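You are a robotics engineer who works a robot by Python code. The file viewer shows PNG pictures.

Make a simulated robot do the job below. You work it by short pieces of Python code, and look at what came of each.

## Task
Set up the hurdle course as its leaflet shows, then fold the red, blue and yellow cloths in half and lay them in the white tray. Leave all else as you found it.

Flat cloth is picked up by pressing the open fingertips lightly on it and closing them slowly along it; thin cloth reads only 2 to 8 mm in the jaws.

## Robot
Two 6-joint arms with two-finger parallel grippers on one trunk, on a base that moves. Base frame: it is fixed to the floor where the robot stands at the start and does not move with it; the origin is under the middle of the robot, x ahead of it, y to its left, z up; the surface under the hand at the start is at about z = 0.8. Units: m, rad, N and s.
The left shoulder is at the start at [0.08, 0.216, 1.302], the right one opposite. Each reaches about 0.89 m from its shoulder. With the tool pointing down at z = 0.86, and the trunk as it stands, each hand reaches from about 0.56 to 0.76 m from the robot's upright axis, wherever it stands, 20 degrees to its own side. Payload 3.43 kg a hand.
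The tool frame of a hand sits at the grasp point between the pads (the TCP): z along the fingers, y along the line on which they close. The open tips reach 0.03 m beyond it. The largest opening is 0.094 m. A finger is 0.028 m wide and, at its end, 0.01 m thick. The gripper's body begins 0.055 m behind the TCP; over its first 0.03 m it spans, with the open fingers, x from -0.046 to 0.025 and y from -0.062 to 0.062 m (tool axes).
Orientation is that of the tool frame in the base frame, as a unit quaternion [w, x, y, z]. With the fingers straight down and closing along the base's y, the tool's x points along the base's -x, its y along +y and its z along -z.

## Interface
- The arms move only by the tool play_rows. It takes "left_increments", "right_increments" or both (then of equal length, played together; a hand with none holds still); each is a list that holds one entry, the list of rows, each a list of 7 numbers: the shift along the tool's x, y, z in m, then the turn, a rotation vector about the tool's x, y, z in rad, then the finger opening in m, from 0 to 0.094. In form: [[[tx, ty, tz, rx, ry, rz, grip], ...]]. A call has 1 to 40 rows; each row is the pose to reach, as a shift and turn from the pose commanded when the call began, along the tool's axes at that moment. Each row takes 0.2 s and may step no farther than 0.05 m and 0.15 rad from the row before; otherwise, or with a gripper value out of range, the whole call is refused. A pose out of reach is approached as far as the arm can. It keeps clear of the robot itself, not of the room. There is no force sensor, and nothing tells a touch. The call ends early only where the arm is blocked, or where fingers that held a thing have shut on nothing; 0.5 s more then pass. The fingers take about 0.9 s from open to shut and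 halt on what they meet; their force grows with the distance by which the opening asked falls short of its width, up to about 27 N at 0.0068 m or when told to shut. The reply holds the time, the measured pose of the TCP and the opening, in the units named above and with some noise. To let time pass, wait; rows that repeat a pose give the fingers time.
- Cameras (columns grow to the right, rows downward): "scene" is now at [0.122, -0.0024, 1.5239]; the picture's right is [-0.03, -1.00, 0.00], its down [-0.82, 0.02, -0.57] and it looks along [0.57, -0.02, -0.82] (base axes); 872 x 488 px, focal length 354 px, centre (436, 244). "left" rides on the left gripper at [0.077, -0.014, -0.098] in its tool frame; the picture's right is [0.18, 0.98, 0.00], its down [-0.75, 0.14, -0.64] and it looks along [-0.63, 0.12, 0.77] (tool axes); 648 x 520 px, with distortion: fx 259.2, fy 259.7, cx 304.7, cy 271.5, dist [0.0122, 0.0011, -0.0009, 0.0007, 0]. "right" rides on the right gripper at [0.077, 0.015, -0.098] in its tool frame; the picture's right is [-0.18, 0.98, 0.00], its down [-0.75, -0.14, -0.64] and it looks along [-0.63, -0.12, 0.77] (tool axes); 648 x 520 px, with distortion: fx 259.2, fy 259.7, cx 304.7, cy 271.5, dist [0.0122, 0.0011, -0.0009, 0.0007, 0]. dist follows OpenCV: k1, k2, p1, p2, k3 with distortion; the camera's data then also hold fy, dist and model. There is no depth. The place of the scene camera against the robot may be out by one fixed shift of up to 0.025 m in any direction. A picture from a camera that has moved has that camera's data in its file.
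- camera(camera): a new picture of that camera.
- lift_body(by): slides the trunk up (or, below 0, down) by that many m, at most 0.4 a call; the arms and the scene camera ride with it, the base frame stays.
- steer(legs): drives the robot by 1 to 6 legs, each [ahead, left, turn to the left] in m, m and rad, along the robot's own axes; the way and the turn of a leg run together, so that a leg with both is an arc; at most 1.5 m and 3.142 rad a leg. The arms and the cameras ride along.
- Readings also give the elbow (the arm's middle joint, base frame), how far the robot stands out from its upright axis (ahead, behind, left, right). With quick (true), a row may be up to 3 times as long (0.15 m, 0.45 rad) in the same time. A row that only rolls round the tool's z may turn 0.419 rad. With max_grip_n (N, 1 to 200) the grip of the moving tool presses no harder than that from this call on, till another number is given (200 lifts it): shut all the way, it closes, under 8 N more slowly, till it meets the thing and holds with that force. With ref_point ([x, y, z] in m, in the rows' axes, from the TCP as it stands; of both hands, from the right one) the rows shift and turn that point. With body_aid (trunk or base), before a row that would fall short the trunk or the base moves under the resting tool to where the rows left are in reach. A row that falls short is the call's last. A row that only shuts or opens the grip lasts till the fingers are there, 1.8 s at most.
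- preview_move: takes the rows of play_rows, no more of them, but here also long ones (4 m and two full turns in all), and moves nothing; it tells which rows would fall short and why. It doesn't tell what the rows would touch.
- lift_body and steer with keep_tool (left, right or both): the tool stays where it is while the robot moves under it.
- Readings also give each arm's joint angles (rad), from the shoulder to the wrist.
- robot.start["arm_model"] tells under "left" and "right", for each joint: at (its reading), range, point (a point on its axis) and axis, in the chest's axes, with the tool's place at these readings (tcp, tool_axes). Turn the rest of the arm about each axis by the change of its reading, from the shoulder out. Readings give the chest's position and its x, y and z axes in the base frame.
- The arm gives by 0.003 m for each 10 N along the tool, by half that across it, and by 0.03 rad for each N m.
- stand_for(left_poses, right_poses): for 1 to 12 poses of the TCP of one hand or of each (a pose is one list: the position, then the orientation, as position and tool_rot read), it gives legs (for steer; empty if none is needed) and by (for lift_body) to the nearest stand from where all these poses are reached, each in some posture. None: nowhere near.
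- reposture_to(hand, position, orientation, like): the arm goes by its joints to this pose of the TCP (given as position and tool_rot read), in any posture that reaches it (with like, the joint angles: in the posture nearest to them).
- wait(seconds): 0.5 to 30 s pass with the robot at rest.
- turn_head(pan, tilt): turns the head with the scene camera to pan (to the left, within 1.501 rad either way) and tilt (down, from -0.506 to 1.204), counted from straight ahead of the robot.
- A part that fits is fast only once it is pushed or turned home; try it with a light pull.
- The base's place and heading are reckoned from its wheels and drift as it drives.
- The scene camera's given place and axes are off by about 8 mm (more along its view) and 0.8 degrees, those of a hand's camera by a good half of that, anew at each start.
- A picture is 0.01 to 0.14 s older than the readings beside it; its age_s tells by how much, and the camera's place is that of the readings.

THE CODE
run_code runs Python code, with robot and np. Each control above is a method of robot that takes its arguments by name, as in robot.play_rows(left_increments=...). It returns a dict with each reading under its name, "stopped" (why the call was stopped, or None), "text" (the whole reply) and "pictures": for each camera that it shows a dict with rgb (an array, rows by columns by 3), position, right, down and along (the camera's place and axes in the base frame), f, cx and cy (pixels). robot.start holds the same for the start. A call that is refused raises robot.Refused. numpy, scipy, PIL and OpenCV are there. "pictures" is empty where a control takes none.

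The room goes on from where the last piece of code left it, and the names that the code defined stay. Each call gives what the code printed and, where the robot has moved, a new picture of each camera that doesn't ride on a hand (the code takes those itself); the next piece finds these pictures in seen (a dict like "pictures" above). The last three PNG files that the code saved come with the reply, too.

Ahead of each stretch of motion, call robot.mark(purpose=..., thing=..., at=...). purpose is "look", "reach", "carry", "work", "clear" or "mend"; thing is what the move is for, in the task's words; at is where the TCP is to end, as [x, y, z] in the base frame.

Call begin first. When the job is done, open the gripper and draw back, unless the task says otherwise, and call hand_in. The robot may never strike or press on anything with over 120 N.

Request:
begin()

```text
The code runs in /workdir/runs/start0.
time: 0.0
left_position: [0.4227, 0.7324, 0.9858]
left_tool_rot: [0.0, 0.0, 1.0, 0.0]
left_width: 0.0939
left_joint angles: [0.986, 0.918, 0.0, 1.021, 0.0, -1.939, -0.986]
left_elbow: [0.251, 0.474, 1.112]
right_position: [0.6821, -0.2162, 0.9129]
right_tool_rot: [-0.001, 0.001, 1.0, 0.0]
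right_width: 0.0939
right_joint angles: [0.002, 0.798, 0.0, 1.023, 0.0, -1.822, 0.002]
right_elbow: [0.365, -0.216, 1.076]
trunk travel left (down, up): [-0.634, 0.206]
robot x, y, heading: [-0.0011, -0.0023, -0.001]
stands out: [0.73, 0.33, 0.8, 0.3]
chest position: [0.0004, 0.0002, 1.3022]
chest axes: [[1.0, 0.0, -0.0003], [0.0, 1.0, -0.0001], [0.0003, 0.0001, 1.0]]
head pan, tilt: [-0.028, 0.969]
at 0 s; pictures: scene
```

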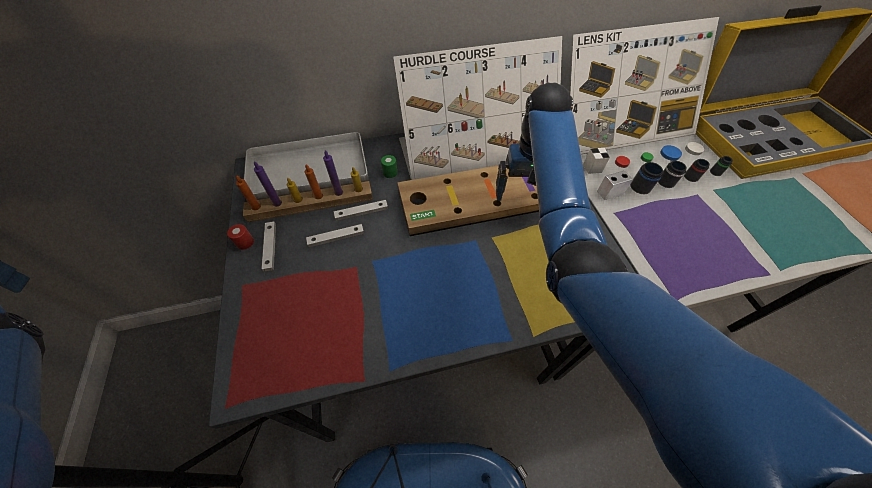

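```python
from PIL import Image
import json
print({k:(v if k not in('pictures',) else list(v)) for k,v in robot.start.items() if k!='text'})
def save(p,name,crop=None,s=1):
    im=Image.fromarray(p['rgb'])
    if crop: im=im.crop(crop)
    if s!=1: im=im.resize((int(im.width*s),int(im.height*s)),Image.LANCZOS)
    im.save(name)
r=robot.camera(camera='scene'); S0=r['pictures']['scene']
print({k:v for k,v in S0.items() if k!='rgb'})
save(S0,'a.png',(380,20,590,240),5)
r=robot.camera(camera='right'); R0=r['pictures']['right']
print({k:v for k,v in R0.items() if k!='rgb'})
save(R0,'b.png',None,2)
r=robot.camera(camera='left'); L0=r['pictures']['left']
save(L0,'c.png',None,1)
```

```text
{'stopped': None, 'time': 0.0, 'left_position': [0.4227, 0.7324, 0.9858], 'left_tool_rot': [0.0, 0.0, 1.0, 0.0], 'left_width': 0.0939, 'left_joint angles': [0.986, 0.918, 0.0, 1.021, 0.0, -1.939, -0.986], 'left_elbow': [0.251, 0.474, 1.112], 'right_position': [0.6821, -0.2162, 0.9129], 'right_tool_rot': [-0.001, 0.001, 1.0, 0.0], 'right_width': 0.0939, 'right_joint angles': [0.002, 0.798, 0.0, 1.023, 0.0, -1.822, 0.002], 'right_elbow': [0.365, -0.216, 1.076], 'trunk travel left (down, up)': [-0.634, 0.206], 'robot x, y, heading': [-0.0011, -0.0023, -0.001], 'stands out': [0.73, 0.33, 0.8, 0.3], 'chest position': [0.0004, 0.0002, 1.3022], 'chest axes': [[1.0, 0.0, -0.0003], [0.0, 1.0, -0.0001], [0.0003, 0.0001, 1.0]], 'head pan, tilt': [-0.028, 0.969], 'pictures': ['scene', 'right', 'left'], 'arm_model': {'left': {'at': [0.98541, 0.91787, 0.0, 1.02084, -0.00017, -1.93924, -0.98541], 'range': [[-1.8675, 1.8675], [-1.15192, 2.16421], [0.0, 0.0], [0.03491, 2.56563], [-2.86234, 2.86234], [-2.00713, 2.00713], [-3.00197, 3.00197]], 'point': [[0.0796, 0.2154, 0.1021], [0.0796, 0.2155, 0.0003], [0.1274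, 0.2875, -0.0658], [0.2512, 0.4742, -0.1905], [0.3109, 0.5643, -0.1884], [0.4222, 0.7322, -0.1107], [0.4222, 0.7322, -0.1807]], 'axis': [[-0.0003, -0.0001, 1.0], [0.8335, -0.5525, 0.0002], [0.0, 0.0, 0.0], [0.8335, -0.5525, 0.0002], [-0.5154, -0.7777, -0.3599], [0.8335, -0.5525, 0.0], [0.0002, 0.0002, 1.0]], 'slides': [False, False, False, False, False, False, False], 'tcp': [0.4222, 0.7322, -0.3157], 'tool_axes': [[-1.0, -0.0001, 0.0002], [-0.0001, 1.0, -0.0002], [-0.0002, -0.0002, -1.0]]}, 'right': {'at': [0.00105, 0.79762, 0.0, 1.02276, 0.0, -1.8216, 0.00105], 'range': [[-1.8675, 1.8675], [-1.15192, 2.16421], [0.0, 0.0], [0.03491, 2.56563], [-2.86234, 2.86234], [-2.00713, 2.00713], [-3.00197, 3.00197]], 'point': [[0.0796, -0.2158, 0.1021], [0.0796, -0.2158, 0.0002], [0.1575, -0.2159, -0.0757], [0.3649, -0.2161, -0.2264], [0.4725, -0.2162, -0.2371], [0.6818, -0.2164, -0.1837], [0.6817, -0.2164, -0.2537]], 'axis': [[0.0003, 0.0001, -1.0], [-0.0011, -1.0, -0.0001], [0.0, 0.0, 0.0], [-0.0011, -1.0, -0.0001], [0.969, -0.0011, 0.2472], [-0.0011, -1.0, -0.0001], [-0.001, 0.0001, -1.0]], 'slides': [False, False, False, False, False, False, False], 'tcp': [0.6816, -0.2164, -0.3887], 'tool_axes': [[-1.0, 0.0021, 0.001], [0.0021, 1.0, 0.0001], [-0.001, 0.0001, -1.0]]}}}
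{'position': array([ 0.122 , -0.0024,  1.5239]), 'right': array([-2.880e-02, -9.996e-01,  1.000e-04]), 'down': array([-0.8243,  0.0237, -0.5657]), 'along': array([ 0.5654, -0.0164, -0.8246]), 'f': 354.2, 'cx': 436.0, 'cy': 244.0, 'age_s': 0.023}
{'position': array([ 0.6049, -0.2022,  1.0104]), 'right': array([ 0.1859,  0.9826, -0.0022]), 'down': array([ 0.7539, -0.1411,  0.6417]), 'along': array([ 0.6301, -0.1209, -0.767 ]), 'f': 259.2, 'cx': 304.7, 'cy': 271.5, 'fy': 259.7, 'dist': array([ 0.0122,  0.0011, -0.0009,  0.0007,  0.    ]), 'model': 'radial', 'age_s': 0.039}
at 0 s; pictures: a.png, b.png, c.png
```

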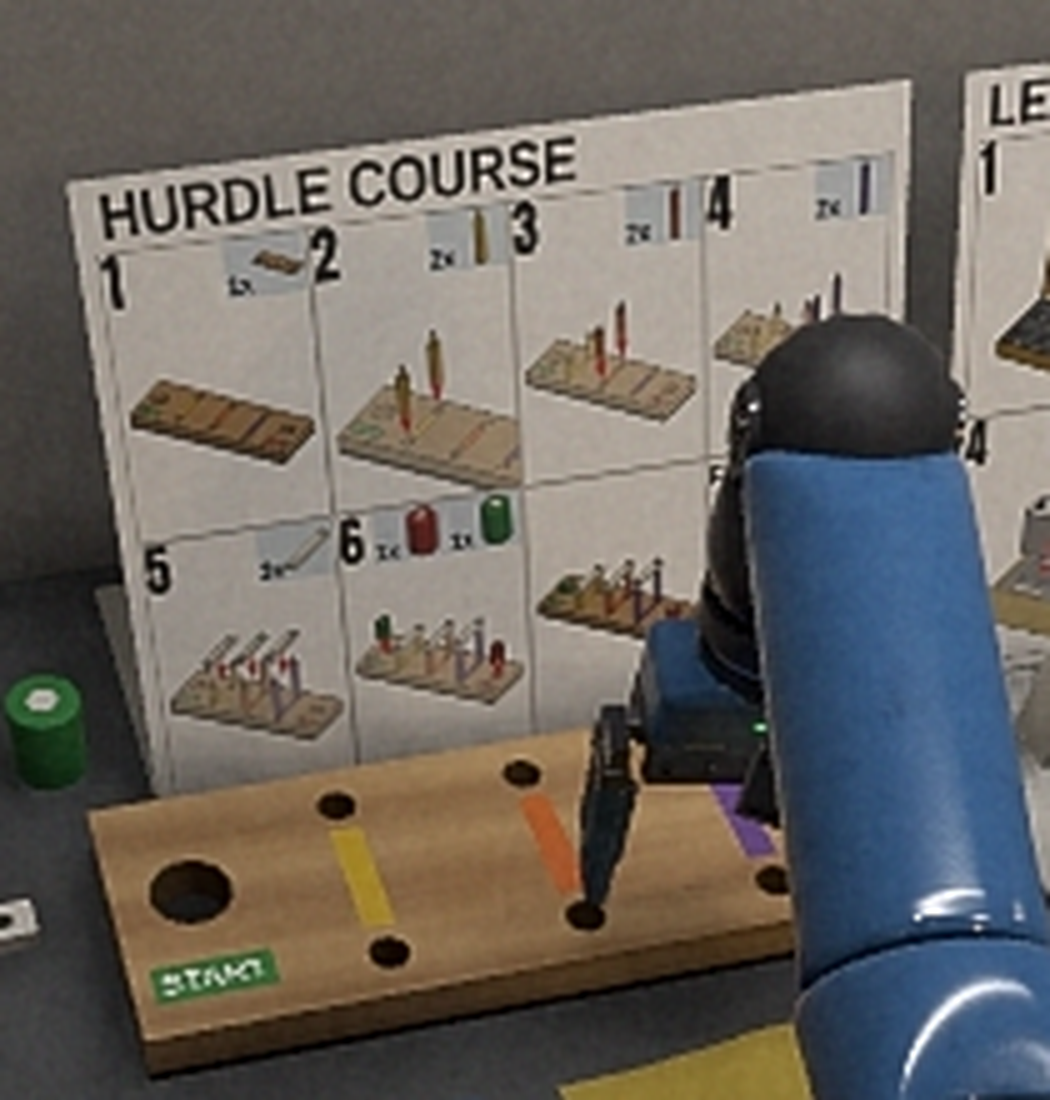

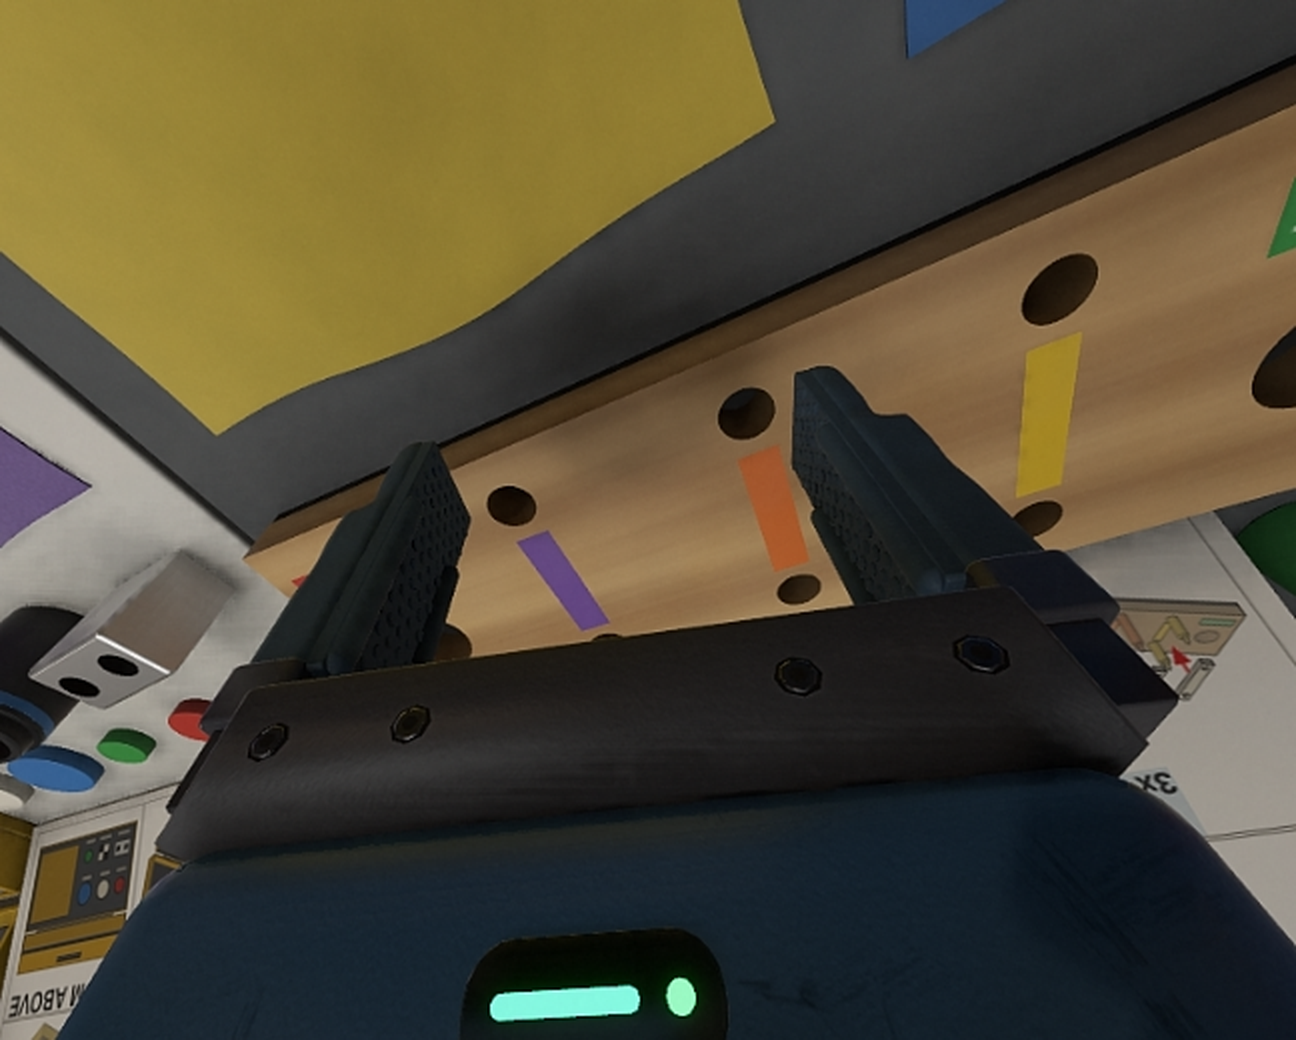

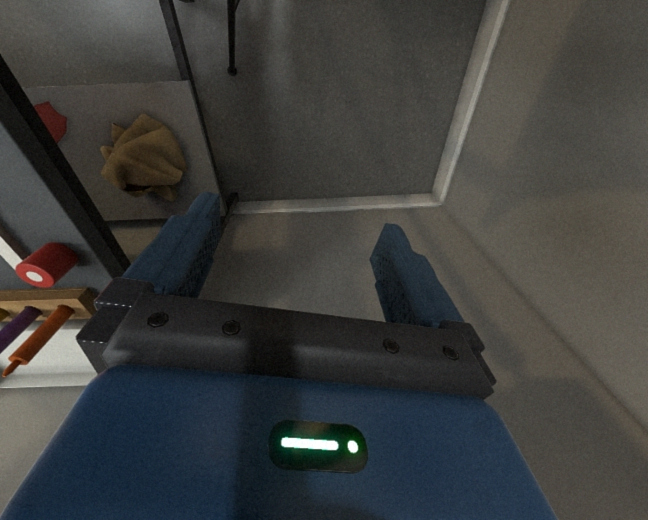

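```python
def shot(cam,n=1):
    acc=None
    for i in range(n):
        p=robot.camera(camera=cam)['pictures'][cam]
        acc=p['rgb'].astype(float) if acc is None else acc+p['rgb']
    p=dict(p); p['rgb']=np.clip(acc/n+0.5,0,255).astype(np.uint8)
    return p
S0=shot('scene',6)
save(S0,'a.png',(210,120,430,280),6)
save(S0,'b.png',(190,20,700,450),2.5)
save(L0,'c.png',(0,60,260,400),4)
```

```text
at 0 s; pictures: a.png, b.png, c.png
```

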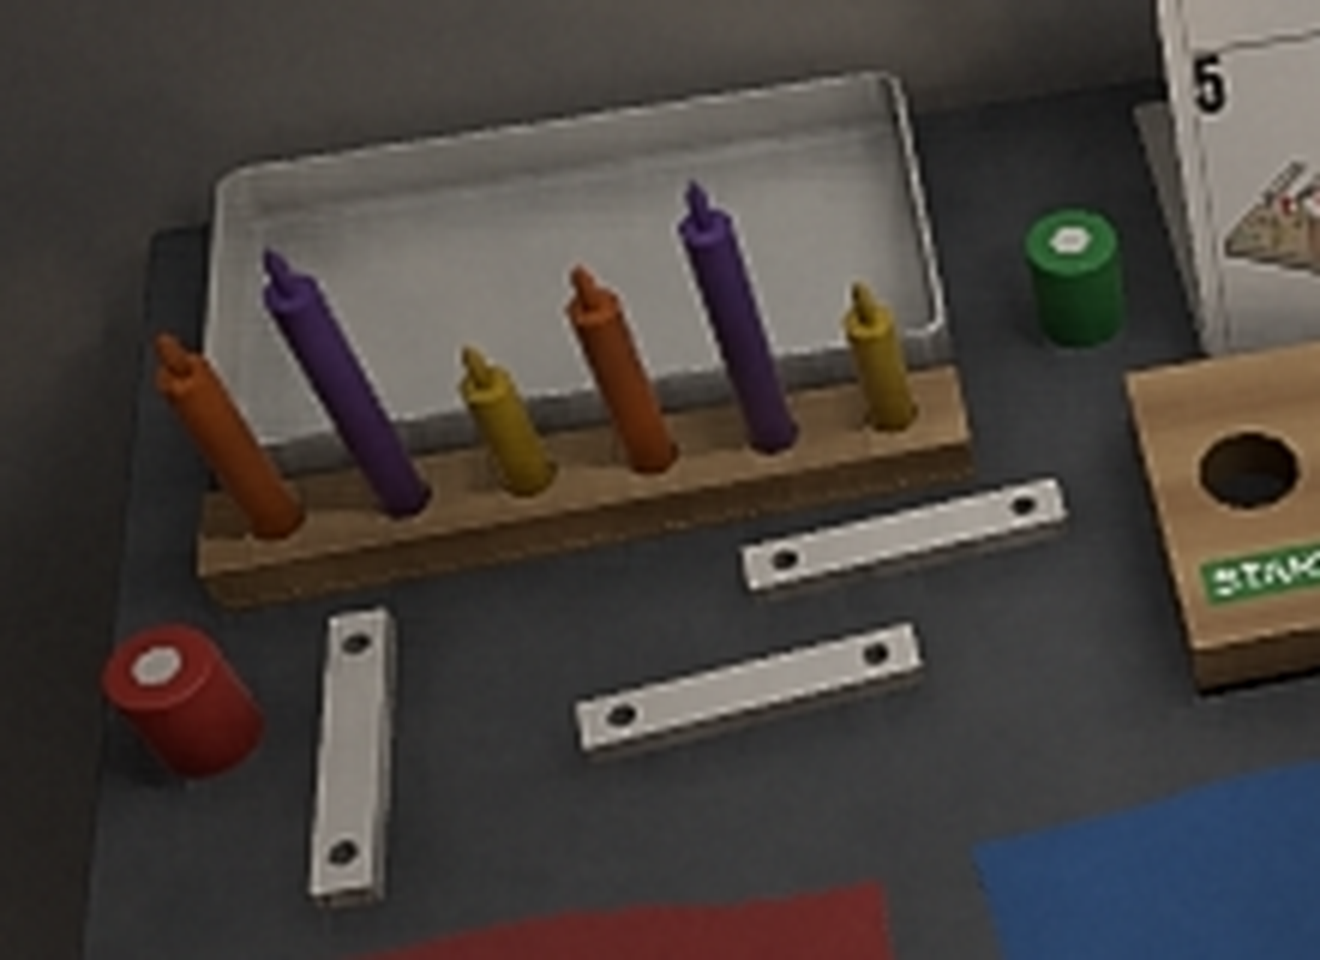

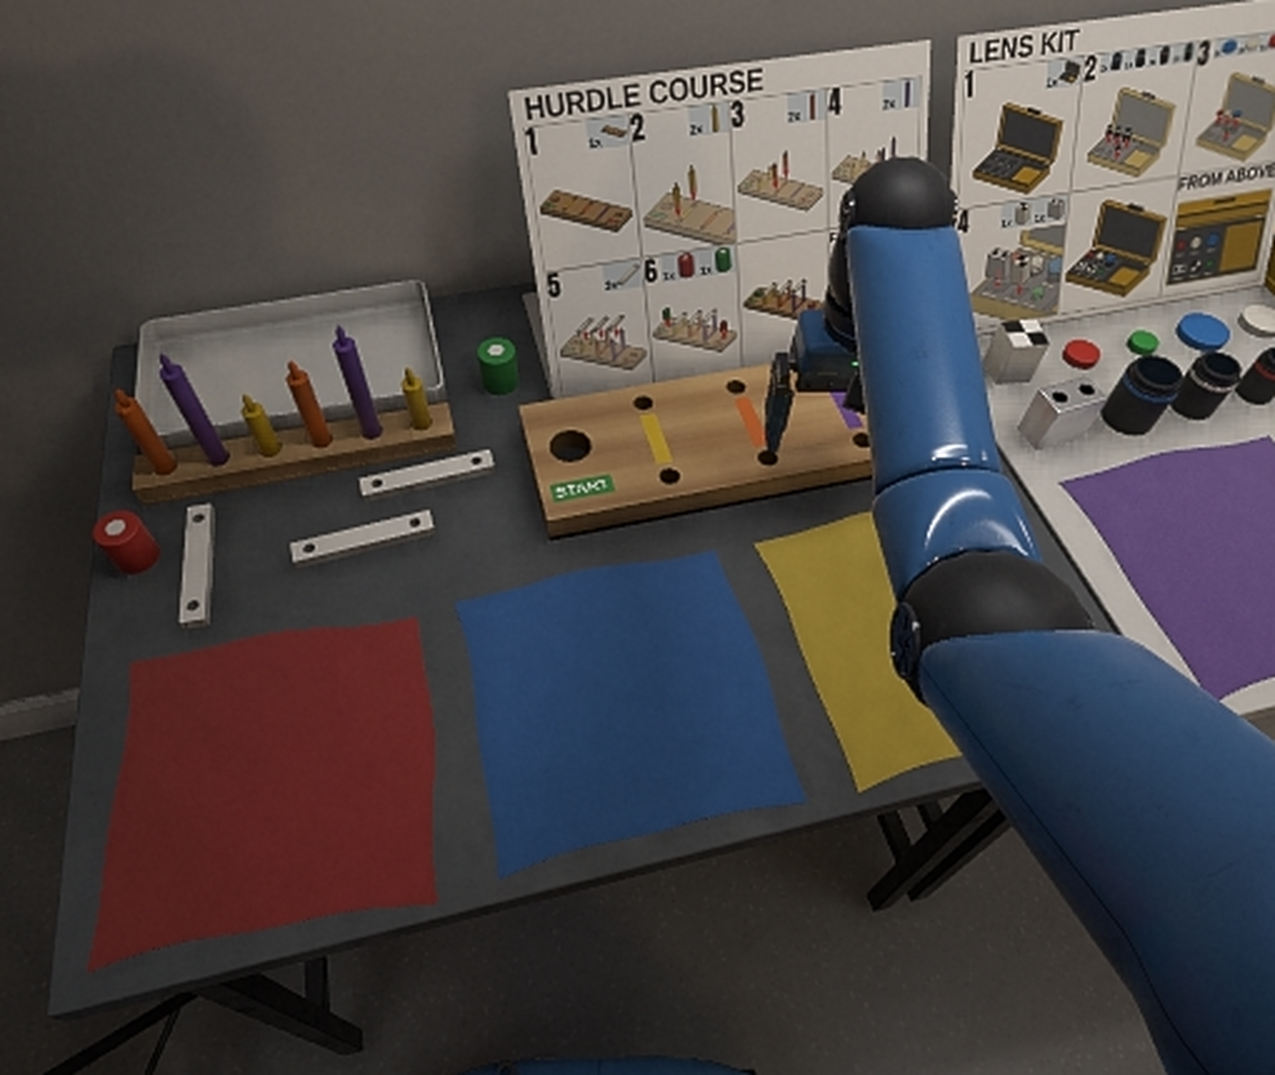

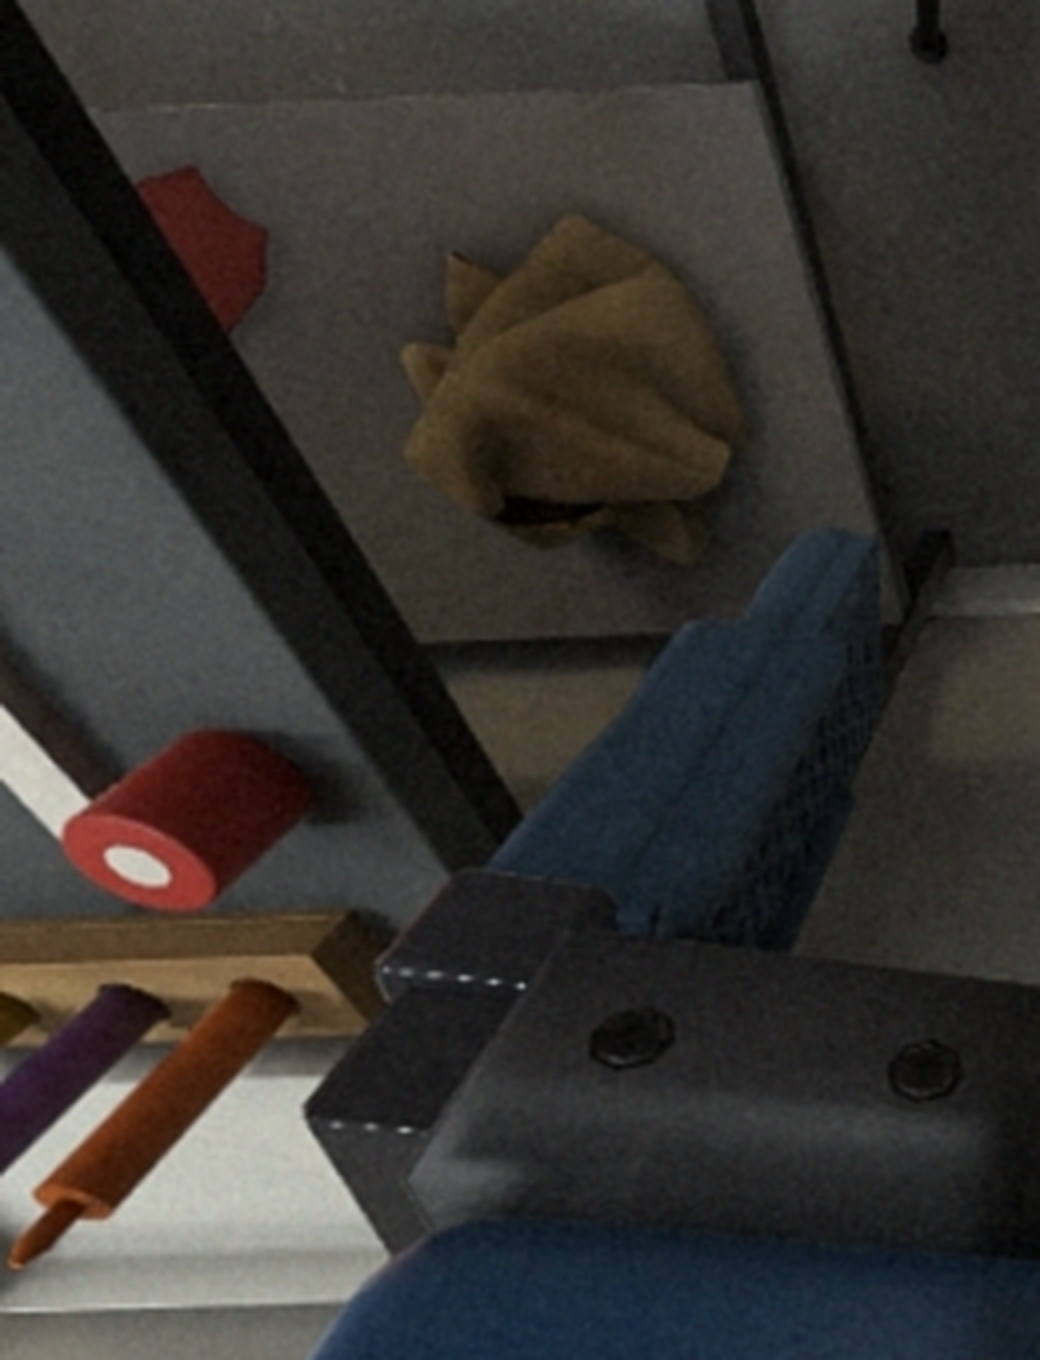

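```python
import cv2
from scipy.spatial.transform import Rotation as Rot
np.set_printoptions(precision=4,suppress=True,linewidth=150)
def Kd(p):
    K=np.array([[p['f'],0,p['cx']],[0,p.get('fy',p['f']),p['cy']],[0,0,1.]])
    return K,np.array(p.get('dist',np.zeros(5)),float)
def Rc(p):
    M=np.array([p['right'],p['down'],p['along']],float).T
    U,_,V=np.linalg.svd(M); return U@V
def ray(p,uv):
    K,d=Kd(p)
    xy=cv2.undistortPoints(np.array(uv,float).reshape(1,1,2),K,d).ravel()
    v=Rc(p)@np.array([xy[0],xy[1],1]); return np.array(p['position'],float),v/np.linalg.norm(v)
def onz(p,uv,z):
    o,v=ray(p,uv); return o+v*(z-o[2])/v[2]
def proj(p,X):
    X=np.atleast_2d(np.array(X,float)); K,d=Kd(p)
    c=(X-np.array(p['position']))@Rc(p)
    uv,_=cv2.projectPoints(c.reshape(-1,1,3),np.zeros(3),np.zeros(3),K,d)
    return uv.reshape(-1,2)
def tri(*obs):
    A=np.zeros((3,3));b=np.zeros(3);rs=[]
    for p,uv in obs:
        o,v=ray(p,uv); P=np.eye(3)-np.outer(v,v); A+=P;b+=P@o; rs.append((o,P))
    X=np.linalg.solve(A,b)
    return X,[round(float(np.linalg.norm(P@(X-o))),4) for o,P in rs]
def cs(uv,o,s): return ((uv[0]+.5)/s-.5+o[0],(uv[1]+.5)/s-.5+o[1])
for n,a,b in [('yn',(391,952),(1059,289)),('on',(586,915),(746,412)),('of',(521,773),(799,589)),('pn',(773,880),(511,505))]:
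    print(n,tri((S0,cs(a,(380,20),5)),(R0,cs(b,(0,0),2))))
print('ycorner',tri((S0,cs((755,545),(190,20),2.5)),(R0,cs((775,122),(0,0),2))))
print('bcorner',tri((S0,cs((716,551),(190,20),2.5)),(R0,cs((908,58),(0,0),2))))
print('redtop',tri((S0,cs((157,665),(210,120),6)),(L0,cs((137,866),(0,60),4))))
print('orange tip',tri((S0,cs((163,337),(210,120),6)),(L0,cs((14,1266),(0,60),4))))
for n,uv in dict(tFL=(113,345),tNL=(50,1012),red1=(131,662),red2=(419,618),red3=(436,903),red4=(88,970),bl1=(457,602),bl2=(716,551),bl3=(805,800),bl4=(501,877),y1=(755,545),y4=(860,791)).items():
    print(n,onz(S0,cs(uv,(190,20),2.5),0.8))
```

```text
yn (array([ 0.6778, -0.0757,  0.8459]), [0.0083, 0.0083])
on (array([ 0.688 , -0.1712,  0.8628]), [0.0059, 0.0059])
of (array([ 0.7971, -0.1485,  0.845 ]), [0.01, 0.01])
pn (array([ 0.6699, -0.2416,  0.9124]), [0.0034, 0.0034])
ycorner (array([ 0.6189, -0.155 ,  0.8182]), [0.0024, 0.0024])
bcorner (array([ 0.6137, -0.1176,  0.8146]), [0.004, 0.004])
redtop (array([0.613 , 0.443 , 0.8597]), [0.0131, 0.0131])
orange tip (array([0.707 , 0.4277, 0.938 ]), [0.0154, 0.0154])
tFL [0.9468 0.5724 0.8   ]
tNL [0.2285 0.4102 0.8   ]
red1 [0.5184 0.4319 0.8   ]
red2 [0.5579 0.1718 0.8   ]
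red3 [0.2973 0.1334 0.8   ]
red4 [0.2564 0.391  0.8   ]
bl1 [0.5747 0.137  0.8   ]
bl2 [ 0.6273 -0.1172  0.8   ]
bl3 [ 0.3713 -0.168   0.8   ]
bl4 [0.3157 0.0833 0.8   ]
y1 [ 0.6335 -0.157   0.8   ]
y4 [ 0.3776 -0.2154  0.8   ]
at 0 s; pictures: none, as the robot has not moved
```

```python
R0=shot('right',4); L0=shot('left',4)
from PIL import ImageDraw
def grid(p,name,crop,s,step=10,gam=1.0,pts=None):
    a=p['rgb']
    if gam!=1: a=(255*(a/255.)**gam).astype(np.uint8)
    im=Image.fromarray(a).crop(crop); im=im.resize((int(im.width*s),int(im.height*s)),Image.BICUBIC)
    d=ImageDraw.Draw(im)
    if step:
        for x in range((crop[0]//step+1)*step,crop[2],step):
            X=(x-crop[0]+.5)*s-.5; d.line([(X,0),(X,8)],fill=(0,255,255)); d.text((X+2,8),str(x),fill=(0,255,255))
        for y in range((crop[1]//step+1)*step,crop[3],step):
            Y=(y-crop[1]+.5)*s-.5; d.line([(0,Y),(8,Y)],fill=(0,255,255)); d.text((10,Y-5),str(y),fill=(0,255,255))
    if pts is not None:
        for u,v in pts:
            X=(u-crop[0]+.5)*s-.5;Y=(v-crop[1]+.5)*s-.5
            d.ellipse([X-1.5,Y-1.5,X+1.5,Y+1.5],fill=(0,255,0))
    if name: im.save(name)
    return im
grid(S0,'a.png',(570,120,750,240),7)
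grid(R0,'b.png',(0,190,160,420),5)
grid(S0,'c.png',(180,330,640,488),3,20,0.55)
```

```text
at 0 s; pictures: a.png, b.png, c.png
```

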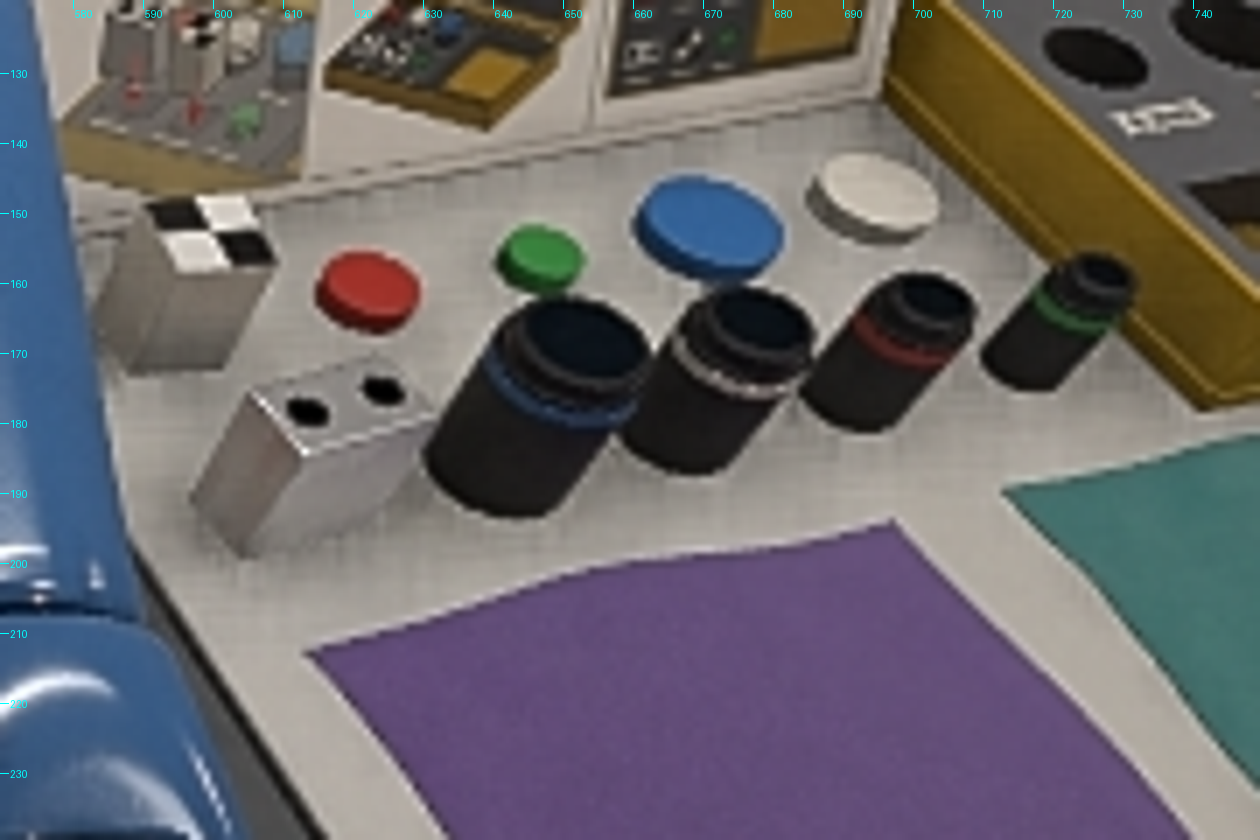

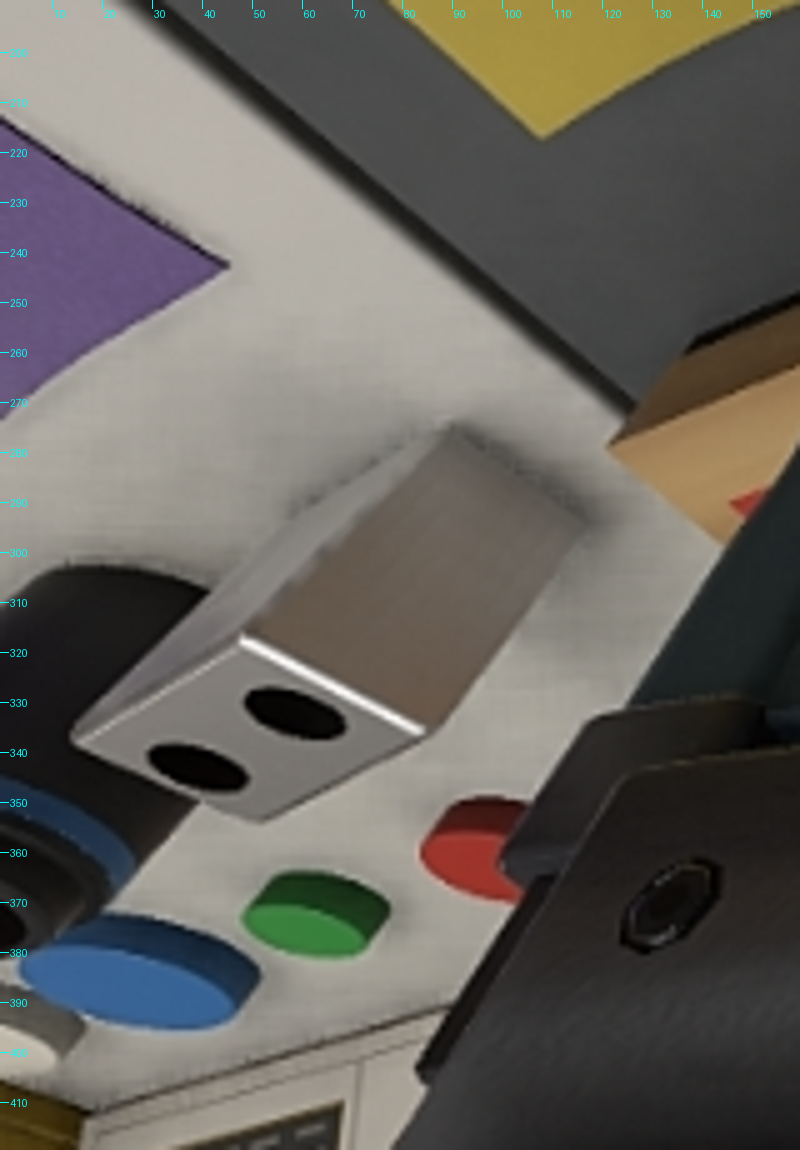

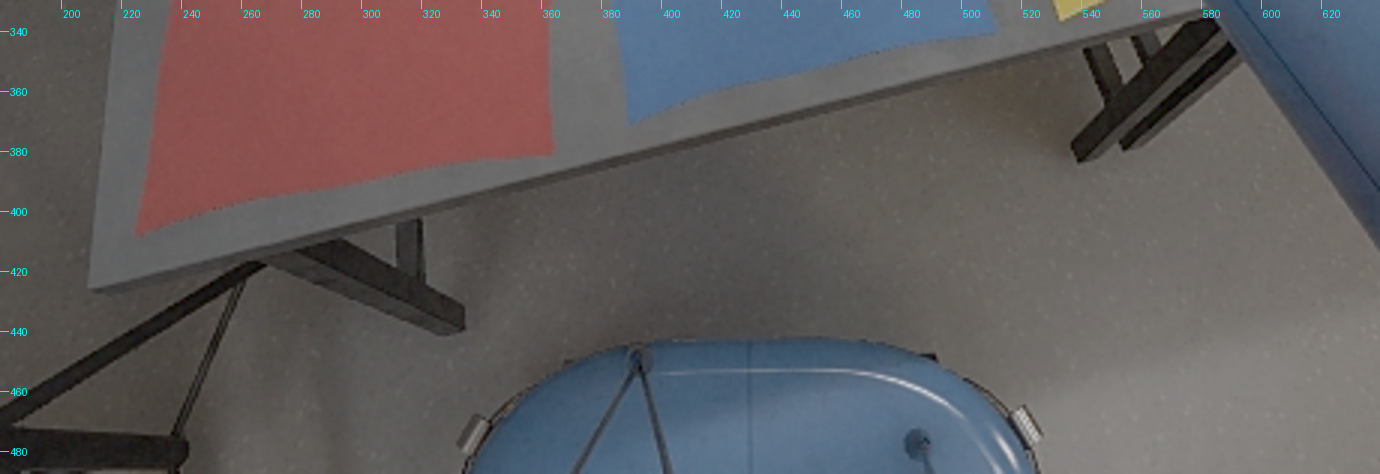

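```python
from scipy.optimize import least_squares
def adj(p,d):
    # d: shift(3) and rotvec(3), both in the camera's own axes
    q=dict(p); R=Rc(p); q['position']=np.array(p['position'])+R@d[:3]
    R2=R@Rot.from_rotvec(d[3:6]).as_matrix()
    q['right'],q['down'],q['along']=R2.T
    return q
obs={ # name:[(cam,uv)]
'yn':[('S',cs((391,952),(380,20),5)),('R',cs((1059,289),(0,0),2))],
'on':[('S',cs((586,915),(380,20),5)),('R',cs((746,412),(0,0),2))],
'of':[('S',cs((521,773),(380,20),5)),('R',cs((799,589),(0,0),2))],
'pn':[('S',cs((775,880),(380,20),5)),('R',cs((511,505),(0,0),2))],
'yc':[('S',cs((755,545),(190,20),2.5)),('R',cs((775,122),(0,0),2))],
'bc':[('S',cs((716,551),(190,20),2.5)),('R',cs((908,58),(0,0),2))],
'pc':[('S',cs((303,653),(570,120),7)),('R',cs((232,265),(0,190),5))],
'h1':[('S',cs((308,411),(570,120),7)),('R',cs((295,713),(0,190),5))],
'h2':[('S',cs((383,390),(570,120),7)),('R',cs((198,767),(0,190),5))],
'gc':[('S',cs((541,252),(570,120),7)),('R',cs((305,930),(0,190),5))],
'blc':[('S',cs((710,222),(570,120),7)),('R',cs((130,990),(0,190),5))],
'lc':[('S',cs((880,98),(570,120),7)),('R',cs((85,1115),(0,190),5))],
'red':[('S',cs((157,665),(210,120),6)),('L',cs((137,866),(0,60),4))],
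'otip':[('S',cs((163,337),(210,120),6)),('L',cs((14,1266),(0,60),4))],
'rk':[('S',cs((200,572),(210,120),6)),('L',cs((310,957),(0,60),4))],
}
cams={'S':S0,'R':R0,'L':L0}
names=list(obs)
X0=np.array([tri(*[(cams[c],uv) for c,uv in obs[n]])[0] for n in names])
def res(x):
    D={'S':x[0:6],'R':x[6:12],'L':x[12:18]}; X=x[18:].reshape(-1,3); C={k:adj(cams[k],D[k]) for k in D}
    r=[]
    for i,n in enumerate(names):
        for c,uv in obs[n]: r+=list((proj(C[c],X[i])[0]-uv)/0.5)
    r+=list(x[0:3]/0.015)+list(x[3:6]/0.009)+list(x[6:9]/0.003)+list(x[9:12]/0.005)+list(x[12:15]/0.003)+list(x[15:18]/0.005)
    z=lambda n:X[names.index(n),2]
    r+=[(z('yn')-z('on'))/3e-4,(z('of')-z('on'))/3e-4,(z('pn')-z('on'))/3e-4,(z('yc')-z('bc'))/5e-4,(z('h1')-z('h2'))/3e-4,(z('yc')-z('pc'))/2e-3]
    return np.array(r)
sol=least_squares(res,np.r_[np.zeros(18),X0.ravel()],loss='soft_l1')
print(sol.x[:18].reshape(3,6),sol.cost)
for n,X in zip(names,sol.x[18:].reshape(-1,3)): print(n,X)
dS=sol.x[:6]; Sa=adj(S0,dS); print(Sa['position'])
print(proj(Sa,[0.6821,-0.2162+0.052,0.9129-0.03]),cs((594,905),(380,20),5))
```

```text
[[-0.0062  0.0134  0.0272 -0.0018  0.0087 -0.0204]
 [-0.0002  0.0011 -0.0002  0.001   0.0023  0.0076]
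 [ 0.0002 -0.0005 -0.0003  0.0001 -0.0001  0.0003]] 6.735673184101578
yn [ 0.677  -0.071   0.8328]
on [ 0.6997 -0.1687  0.8328]
of [ 0.798  -0.1458  0.8328]
pn [ 0.7233 -0.267   0.8328]
yc [ 0.6198 -0.1514  0.7992]
bc [ 0.6128 -0.1131  0.7992]
pc [ 0.6961 -0.472   0.7994]
h1 [ 0.7594 -0.4669  0.8581]
h2 [ 0.7703 -0.4979  0.8581]
gc [ 0.8973 -0.6263  0.8106]
blc [ 0.9164 -0.7039  0.8109]
lc [ 1.0067 -0.8207  0.8022]
red [0.6092 0.4342 0.8449]
otip [0.6986 0.4229 0.9254]
rk [0.6717 0.4459 0.8216]
[0.1266 0.0037 1.4939]
[[499.3405 194.5492]] (498.4, 200.6)
at 0 s; pictures: none, as the robot has not moved
```

```python
TH=np.radians(13.0)
def tf(X): 
    X=np.array(X); return np.array([X[0]*np.cos(TH)+X[1]*np.sin(TH),-X[0]*np.sin(TH)+X[1]*np.cos(TH),X[2]])
def show(n,X): print(n,X,' table frame',tf(X))
for n,uv in dict(tFL=(113,345),tNL=(50,1012),tN2=(970,780),red1=(131,662),red2=(419,618),red3=(436,903),red4=(88,970),bl1=(457,602),bl2=(716,551),bl3=(805,800),bl4=(501,877),y1=(755,545),y4=(860,791)).items():
    show(n,onz(Sa,cs(uv,(190,20),2.5),0.8))
for n,uv in dict(legL=(333,441),legR=(539,383),wallc=(104,331),wall2=(220,303),wall3=(62,455)).items(): show(n,onz(Sa,uv,0.0))
show('base front',onz(Sa,(430,442),0.2));show('base front',onz(Sa,(430,442),0.3))
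for n,uv in dict(o1=(275,515),p1=(400,497),y1=(527,473),o2=(648,452),p2=(771,432),y2=(890,412),start=(1248,470)).items(): show(n,onz(Sa,cs(uv,(210,120),6),0.825 if n!='start' else 0.833))
for n,uv in dict(b1a=(356,642),b1b=(343,852),b2a=(621,714),b2b=(876,653),b3a=(785,558),b3b=(1022,505)).items(): show(n,onz(Sa,cs(uv,(210,120),6),0.81))
for n,uv in dict(red=(157,665),green=(1069,240)).items(): show(n,onz(Sa,cs(uv,(210,120),6),0.845))
for n,uv in dict(trFL=(217,175),trFR=(897,66),trNR=(948,328),trNL=(200,452)).items(): show(n,onz(Sa,cs(uv,(210,120),6),0.83))
show('leaflet L',onz(Sa,cs((165,815),(380,20),5),0.80))
def height(p,uv,xy):
    o,v=ray(p,uv); t=(np.array(xy)-o[:2])@v[:2]/(v[:2]@v[:2]); return o+t*v
for n,b,t,s in [('o1',(275,515),(163,337),(185,368)),('p1',(400,497),(270,250),(292,287)),('y1',(527,473),(469,347),(486,382)),('o2',(648,452),(578,265),(594,302)),('p2',(771,432),(694,182),(704,222)),('y2',(890,412),(859,282),(868,318))]:
    B=onz(Sa,cs(b,(210,120),6),0.825); print(n,height(Sa,cs(t,(210,120),6),B[:2]),height(Sa,cs(s,(210,120),6),B[:2]))
print('leaflet top',height(Sa,cs((68,185),(380,20),5),onz(Sa,cs((165,815),(380,20),5),0.80)[:2]))
grid(S0,'a.png',(0,240,300,488),4,20,0.5)
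```

```text
tFL [0.8955 0.5415 0.8   ]  table frame [0.9944 0.3262 0.8   ]
tNL [0.2214 0.3832 0.8   ]  table frame [0.3019 0.3236 0.8   ]
tN2 [ 0.382  -0.3036  0.8   ]  table frame [ 0.3039 -0.3818  0.8   ]
red1 [0.4954 0.4064 0.8   ]  table frame [0.5741 0.2846 0.8   ]
red2 [0.5384 0.1617 0.8   ]  table frame [0.5609 0.0365 0.8   ]
red3 [0.2908 0.1224 0.8   ]  table frame [0.3109 0.0538 0.8   ]
red4 [0.248  0.3655 0.8   ]  table frame [0.3239 0.3004 0.8   ]
bl1 [0.5552 0.1289 0.8   ]  table frame [0.5699 0.0007 0.8   ]
bl2 [ 0.6113 -0.1137  0.8   ]  table frame [ 0.5701 -0.2483  0.8   ]
bl3 [ 0.3667 -0.1657  0.8   ]  table frame [ 0.32  -0.244  0.8  ]
bl4 [0.3092 0.0749 0.8   ]  table frame [0.3181 0.0034 0.8   ]
y1 [ 0.6182 -0.152   0.8   ]  table frame [ 0.5682 -0.2872  0.8   ]
y4 [ 0.3736 -0.2115  0.8   ]  table frame [ 0.3165 -0.2902  0.8   ]
legL [0.2693 0.3527 0.    ]  table frame [0.3417 0.2831 0.    ]
legR [ 0.4633 -0.4474  0.    ]  table frame [ 0.3508 -0.5402  0.    ]
wallc [0.6998 1.3926 0.    ]  table frame [0.9951 1.1995 0.    ]
wall2 [0.8269 0.9425 0.    ]  table frame [1.0177 0.7324 0.    ]
wall3 [0.2399 1.3092 0.    ]  table frame [0.5282 1.2217 0.    ]
base front [ 0.2427 -0.0034  0.2   ]  table frame [ 0.2357 -0.0579  0.2   ]
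base front [ 0.2337 -0.0029  0.3   ]  table frame [ 0.227  -0.0554  0.3   ]
o1 [0.6991 0.4223 0.825 ]  table frame [0.7762 0.2542 0.825 ]
p1 [0.7087 0.3743 0.825 ]  table frame [0.7747 0.2053 0.825 ]
y1 [0.7218 0.3253 0.825 ]  table frame [0.7764 0.1546 0.825 ]
o2 [0.7334 0.2776 0.825 ]  table frame [0.777  0.1055 0.825 ]
p2 [0.7447 0.2282 0.825 ]  table frame [0.7769 0.0548 0.825 ]
y2 [0.7561 0.1795 0.825 ]  table frame [0.7771 0.0048 0.825 ]
start [0.7163 0.0269 0.833 ]  table frame [ 0.704  -0.1349  0.833 ]
b1a [0.6456 0.3821 0.81  ]  table frame [0.715 0.227 0.81 ]
b1b [0.5474 0.3627 0.81  ]  table frame [0.6149 0.2302 0.81  ]
b2a [0.6101 0.2709 0.81  ]  table frame [0.6554 0.1268 0.81  ]
b2b [0.6396 0.1751 0.81  ]  table frame [0.6626 0.0267 0.81  ]
b3a [0.6886 0.2178 0.81  ]  table frame [0.7199 0.0573 0.81  ]
b3b [0.7172 0.1225 0.81  ]  table frame [ 0.7264 -0.0419  0.81  ]
red [0.6084 0.4338 0.845 ]  table frame [0.6904 0.2858 0.845 ]
green [0.8401 0.1069 0.845 ]  table frame [ 0.8426 -0.0848  0.845 ]
trFL [0.898  0.4996 0.83  ]  table frame [0.9874 0.2848 0.83  ]
trFR [0.9773 0.199  0.83  ]  table frame [ 0.9971 -0.0259  0.83  ]
trNR [0.801  0.1584 0.83  ]  table frame [ 0.8161 -0.0258  0.83  ]
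trNL [0.7288 0.4588 0.83  ]  table frame [0.8133 0.2831 0.83  ]
leaflet L [0.8004 0.0421 0.8   ]  table frame [ 0.7894 -0.139   0.8   ]
o1 [0.6986 0.4229 0.9256] [0.6991 0.4222 0.909 ]
p1 [0.709  0.3737 0.9585] [0.7094 0.3732 0.9403]
y1 [0.7216 0.3256 0.8977] [0.7218 0.3252 0.8783]
o2 [0.7335 0.2774 0.9289] [0.7338 0.2767 0.9096]
p2 [0.7446 0.2284 0.9595] [0.7443 0.2291 0.9405]
y2 [0.7561 0.1797 0.8992] [0.7561 0.1795 0.8797]
leaflet top [0.7981 0.0666 1.1393]
at 0 s; pictures: a.png
```

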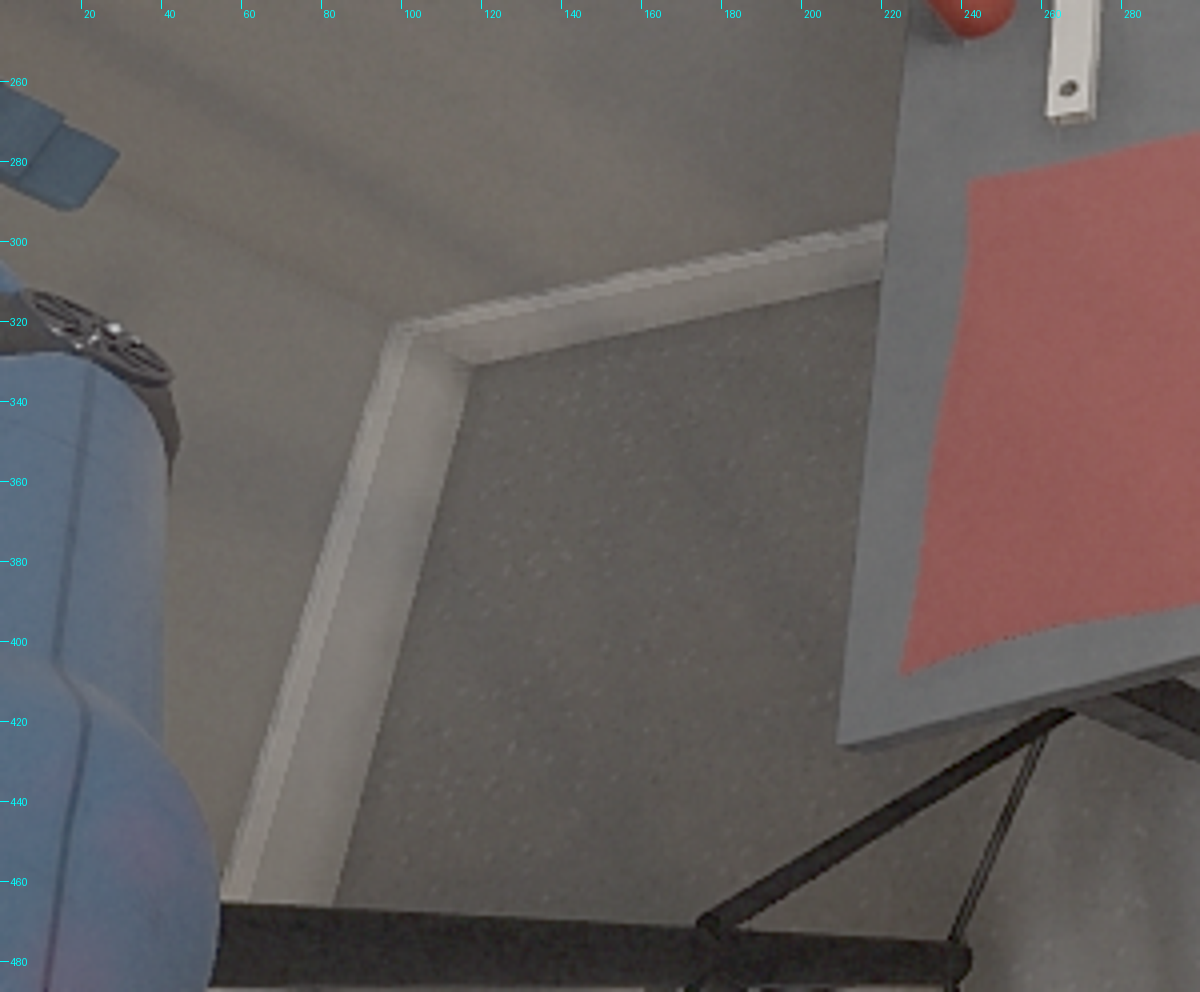

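```python
def plane_n(p,a,b):
    return np.cross(ray(p,a)[1],ray(p,b)[1])
c5=lambda uv:cs(uv,(380,20),5)
n1=plane_n(Sa,c5((68,185)),c5((160,795))); n2=plane_n(Sa,c5((911,80)),c5((905,310)))
d=np.cross(n1,n2); d/=np.linalg.norm(d); print('leaflet side dir',tf(d*np.sign(d[2])))
# side direction has no v part:
e_v=np.array([-np.sin(TH),np.cos(TH),0]); e_u=np.array([np.cos(TH),np.sin(TH),0])
for n in (n1,n2):
    d=np.cross(n,e_v); d/=np.linalg.norm(d); print(tf(d*np.sign(d[2])))
print('tripod foot',onz(L0,(232,71),0.01), 'hub',onz(Sa,(240,480),0.15))
print('leaflet 3x label',[ (tf(a),b) for a,b in [tri((Sa,c5((270,570))),(adj(R0,sol.x[6:12]),cs((1158,780),(0,0),2)))]])
AM=robot.start['arm_model']
def fk(side,q):
    m=AM[side]; T=np.eye(4); pts=[]
    for i in range(7):
        a=np.array(m['axis'][i]); p=np.array(m['point'][i])
        pts.append(T[:3,:3]@p+T[:3,3])
        if np.linalg.norm(a)<.5: continue
        R=Rot.from_rotvec(a/np.linalg.norm(a)*(q[i]-m['at'][i])).as_matrix()
        A=np.eye(4);A[:3,:3]=R;A[:3,3]=p-R@p; T=T@A
    return T[:3,:3]@np.array(m['tcp'])+T[:3,3], T[:3,:3]@np.array(m['tool_axes']).T, pts
IDX=[0,1,3,4,5,6]
def ik(side,P,R,q0):
    rg=np.array(AM[side]['range'])[IDX]
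    def f(x):
        q=np.zeros(7);q[IDX]=x; p,r,_=fk(side,q)
        return np.r_[p-P,0.3*Rot.from_matrix(r@R.T).as_rotvec()]
    x0=np.clip(np.array(q0)[IDX],rg[:,0]+.021,rg[:,1]-.021)
    s=least_squares(f,x0,bounds=(rg[:,0]+.02,rg[:,1]-.02))
    q=np.zeros(7);q[IDX]=s.x
    return q,np.linalg.norm(s.fun)
def Rz(a): return Rot.from_euler('z',a).as_matrix()
def down(yaw,tilt=0.):
    # yaw: base direction in which the hand camera looks (tool -x); tilt: fingers lean that way
    return Rz(yaw)@Rot.from_euler('y',-tilt).as_matrix()@np.diag([-1.,1,-1])
def ft(u,v,z): return u*e_u+v*e_v+np.array([0,0,z])
keys={'y1':(.777,.155,.885,-90),'y1up':(.777,.155,.95,-90),'o1':(.777,.255,.915,-90),'o1up':(.777,.255,.97,-90),'p2up':(.777,.055,1.0,-90),
'yn':(.644,-.222,.89,-45),'ynup':(.644,-.222,.96,-45),'pf':(.745,-.423,.95,-45),'pfup':(.745,-.423,1.03,-45),'pnup':(.644,-.423,1.03,-45),'mid':(.6,-.1,.99,-45),
'b1':(.665,.229,.832,0),'b2':(.659,.077,.832,-90),'red':(.69,.286,.84,0),'fin':(.70,-.51,.86,0),'green':(.843,-.085,.84,0)}
def test(ax,hd,cz,side='left',keys=keys):
    out=[]
    for k,(u,v,z,yw) in keys.items():
        Rb=Rz(TH+np.radians(hd)); P=Rb.T@(ft(u,v,z)-ft(ax[0],ax[1],cz)); R=Rb.T@down(TH+np.radians(yw))
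        q,e=ik(side,P,R,[np.arctan2(P[1]-.216,P[0]-.08),.5,0,1.2,0,-1.7,0]); out.append((k,round(e,3),q.round(2)))
    return out
for cz in (1.42,1.46):
    print(cz)
    for o in test((.10,-.19),-45,cz): print(o)
```

```text
leaflet side dir [0.5252 0.0082 0.851 ]
[0.5823 0.     0.813 ]
[0.5372 0.     0.8435]
tripod foot [0.4362 0.4903 0.01  ] hub [0.1519 0.5918 0.15  ]
leaflet 3x label [(array([ 0.8455, -0.209 ,  0.9038]), [0.0009, 0.0009])]
1.42
('y1', np.float64(0.0), array([ 1.27,  0.52,  0.  ,  1.06, -0.  , -1.58, -2.06]))
('y1up', np.float64(0.0), array([ 1.27,  0.52,  0.  ,  1.26, -0.  , -1.78, -2.06]))
('o1', np.float64(0.0), array([ 1.43,  0.73,  0.  ,  0.79, -0.  , -1.52, -2.21]))
('o1up', np.float64(0.0), array([ 1.43,  0.71,  0.  ,  0.99, -0.  , -1.7 , -2.21]))
('p2up', np.float64(0.002), array([ 1.09,  0.44,  0.  ,  1.56, -0.  , -1.99, -1.88]))
('yn', np.float64(0.0), array([ 0.42,  0.01,  0.  ,  1.79,  0.  , -1.8 , -0.42]))
('ynup', np.float64(0.008), array([ 0.42,  0.04,  0.  ,  1.96,  0.  , -1.99, -0.42]))
('pf', np.float64(0.0), array([ 0.14,  0.57,  0.  ,  1.18,  0.  , -1.75, -0.14]))
('pfup', np.float64(0.0), array([ 0.14,  0.62,  0.  ,  1.35,  0.  , -1.97, -0.14]))
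('pnup', np.float64(0.032), array([ 0.01,  0.38,  0.  ,  1.67,  0.  , -1.99, -0.01]))
('mid', np.float64(0.031), array([ 0.76, -0.16,  0.  ,  2.22, -0.  , -1.99, -0.76]))
('b1', np.float64(0.0), array([ 1.52,  0.37,  0.  ,  1.13, -0.  , -1.5 , -0.74]))
('b2', np.float64(0.0), array([ 1.24,  0.09,  0.  ,  1.51, -0.  , -1.61, -2.03]))
('red', np.float64(0.0), array([ 1.57,  0.59,  0.  ,  0.79, -0.  , -1.38, -0.78]))
('fin', np.float64(0.0), array([-0.03,  0.74,  0.  ,  0.58,  0.  , -1.33,  0.82]))
('green', np.float64(0.0), array([ 0.8 ,  0.57,  0.  ,  0.82, -0.  , -1.4 , -0.02]))
1.46
('y1', np.float64(0.0), array([ 1.27,  0.55,  0.  ,  0.88, -0.  , -1.43, -2.06]))
('y1up', np.float64(0.0), array([ 1.27,  0.52,  0.  ,  1.15, -0.  , -1.66, -2.06]))
('o1', np.float64(0.0), array([ 1.43,  0.8 ,  0.  ,  0.53, -0.  , -1.32, -2.21]))
('o1up', np.float64(0.0), array([ 1.43,  0.72,  0.  ,  0.85, -0.  , -1.57, -2.21]))
('p2up', np.float64(0.0), array([ 1.09,  0.41,  0.  ,  1.48, -0.  , -1.88, -1.88]))
('yn', np.float64(0.0), array([ 0.42,  0.01,  0.  ,  1.67,  0.  , -1.68, -0.42]))
('ynup', np.float64(0.0), array([ 0.42,  0.03,  0.  ,  1.87,  0.  , -1.9 , -0.42]))
('pf', np.float64(0.0), array([ 0.14,  0.57,  0.  ,  1.05,  0.  , -1.62, -0.14]))
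('pfup', np.float64(0.0), array([ 0.14,  0.59,  0.  ,  1.28,  0.  , -1.86, -0.14]))
('pnup', np.float64(0.004), array([ 0.01,  0.37,  0.  ,  1.63,  0.  , -1.99, -0.01]))
('mid', np.float64(0.003), array([ 0.76, -0.14,  0.  ,  2.14, -0.  , -1.99, -0.76]))
('b1', np.float64(0.0), array([ 1.52,  0.41,  0.  ,  0.94, -0.  , -1.35, -0.74]))
('b2', np.float64(0.0), array([ 1.24,  0.11,  0.  ,  1.36, -0.  , -1.47, -2.03]))
('red', np.float64(0.0), array([ 1.57,  0.71,  0.  ,  0.44, -0.  , -1.15, -0.78]))
('fin', np.float64(0.009), array([-0.03,  0.86,  0.  ,  0.22,  0.  , -1.06,  0.82]))
('green', np.float64(0.0), array([ 0.8 ,  0.67,  0.  ,  0.51, -0.  , -1.18, -0.02]))
at 0 s; pictures: none, as the robot has not moved
```

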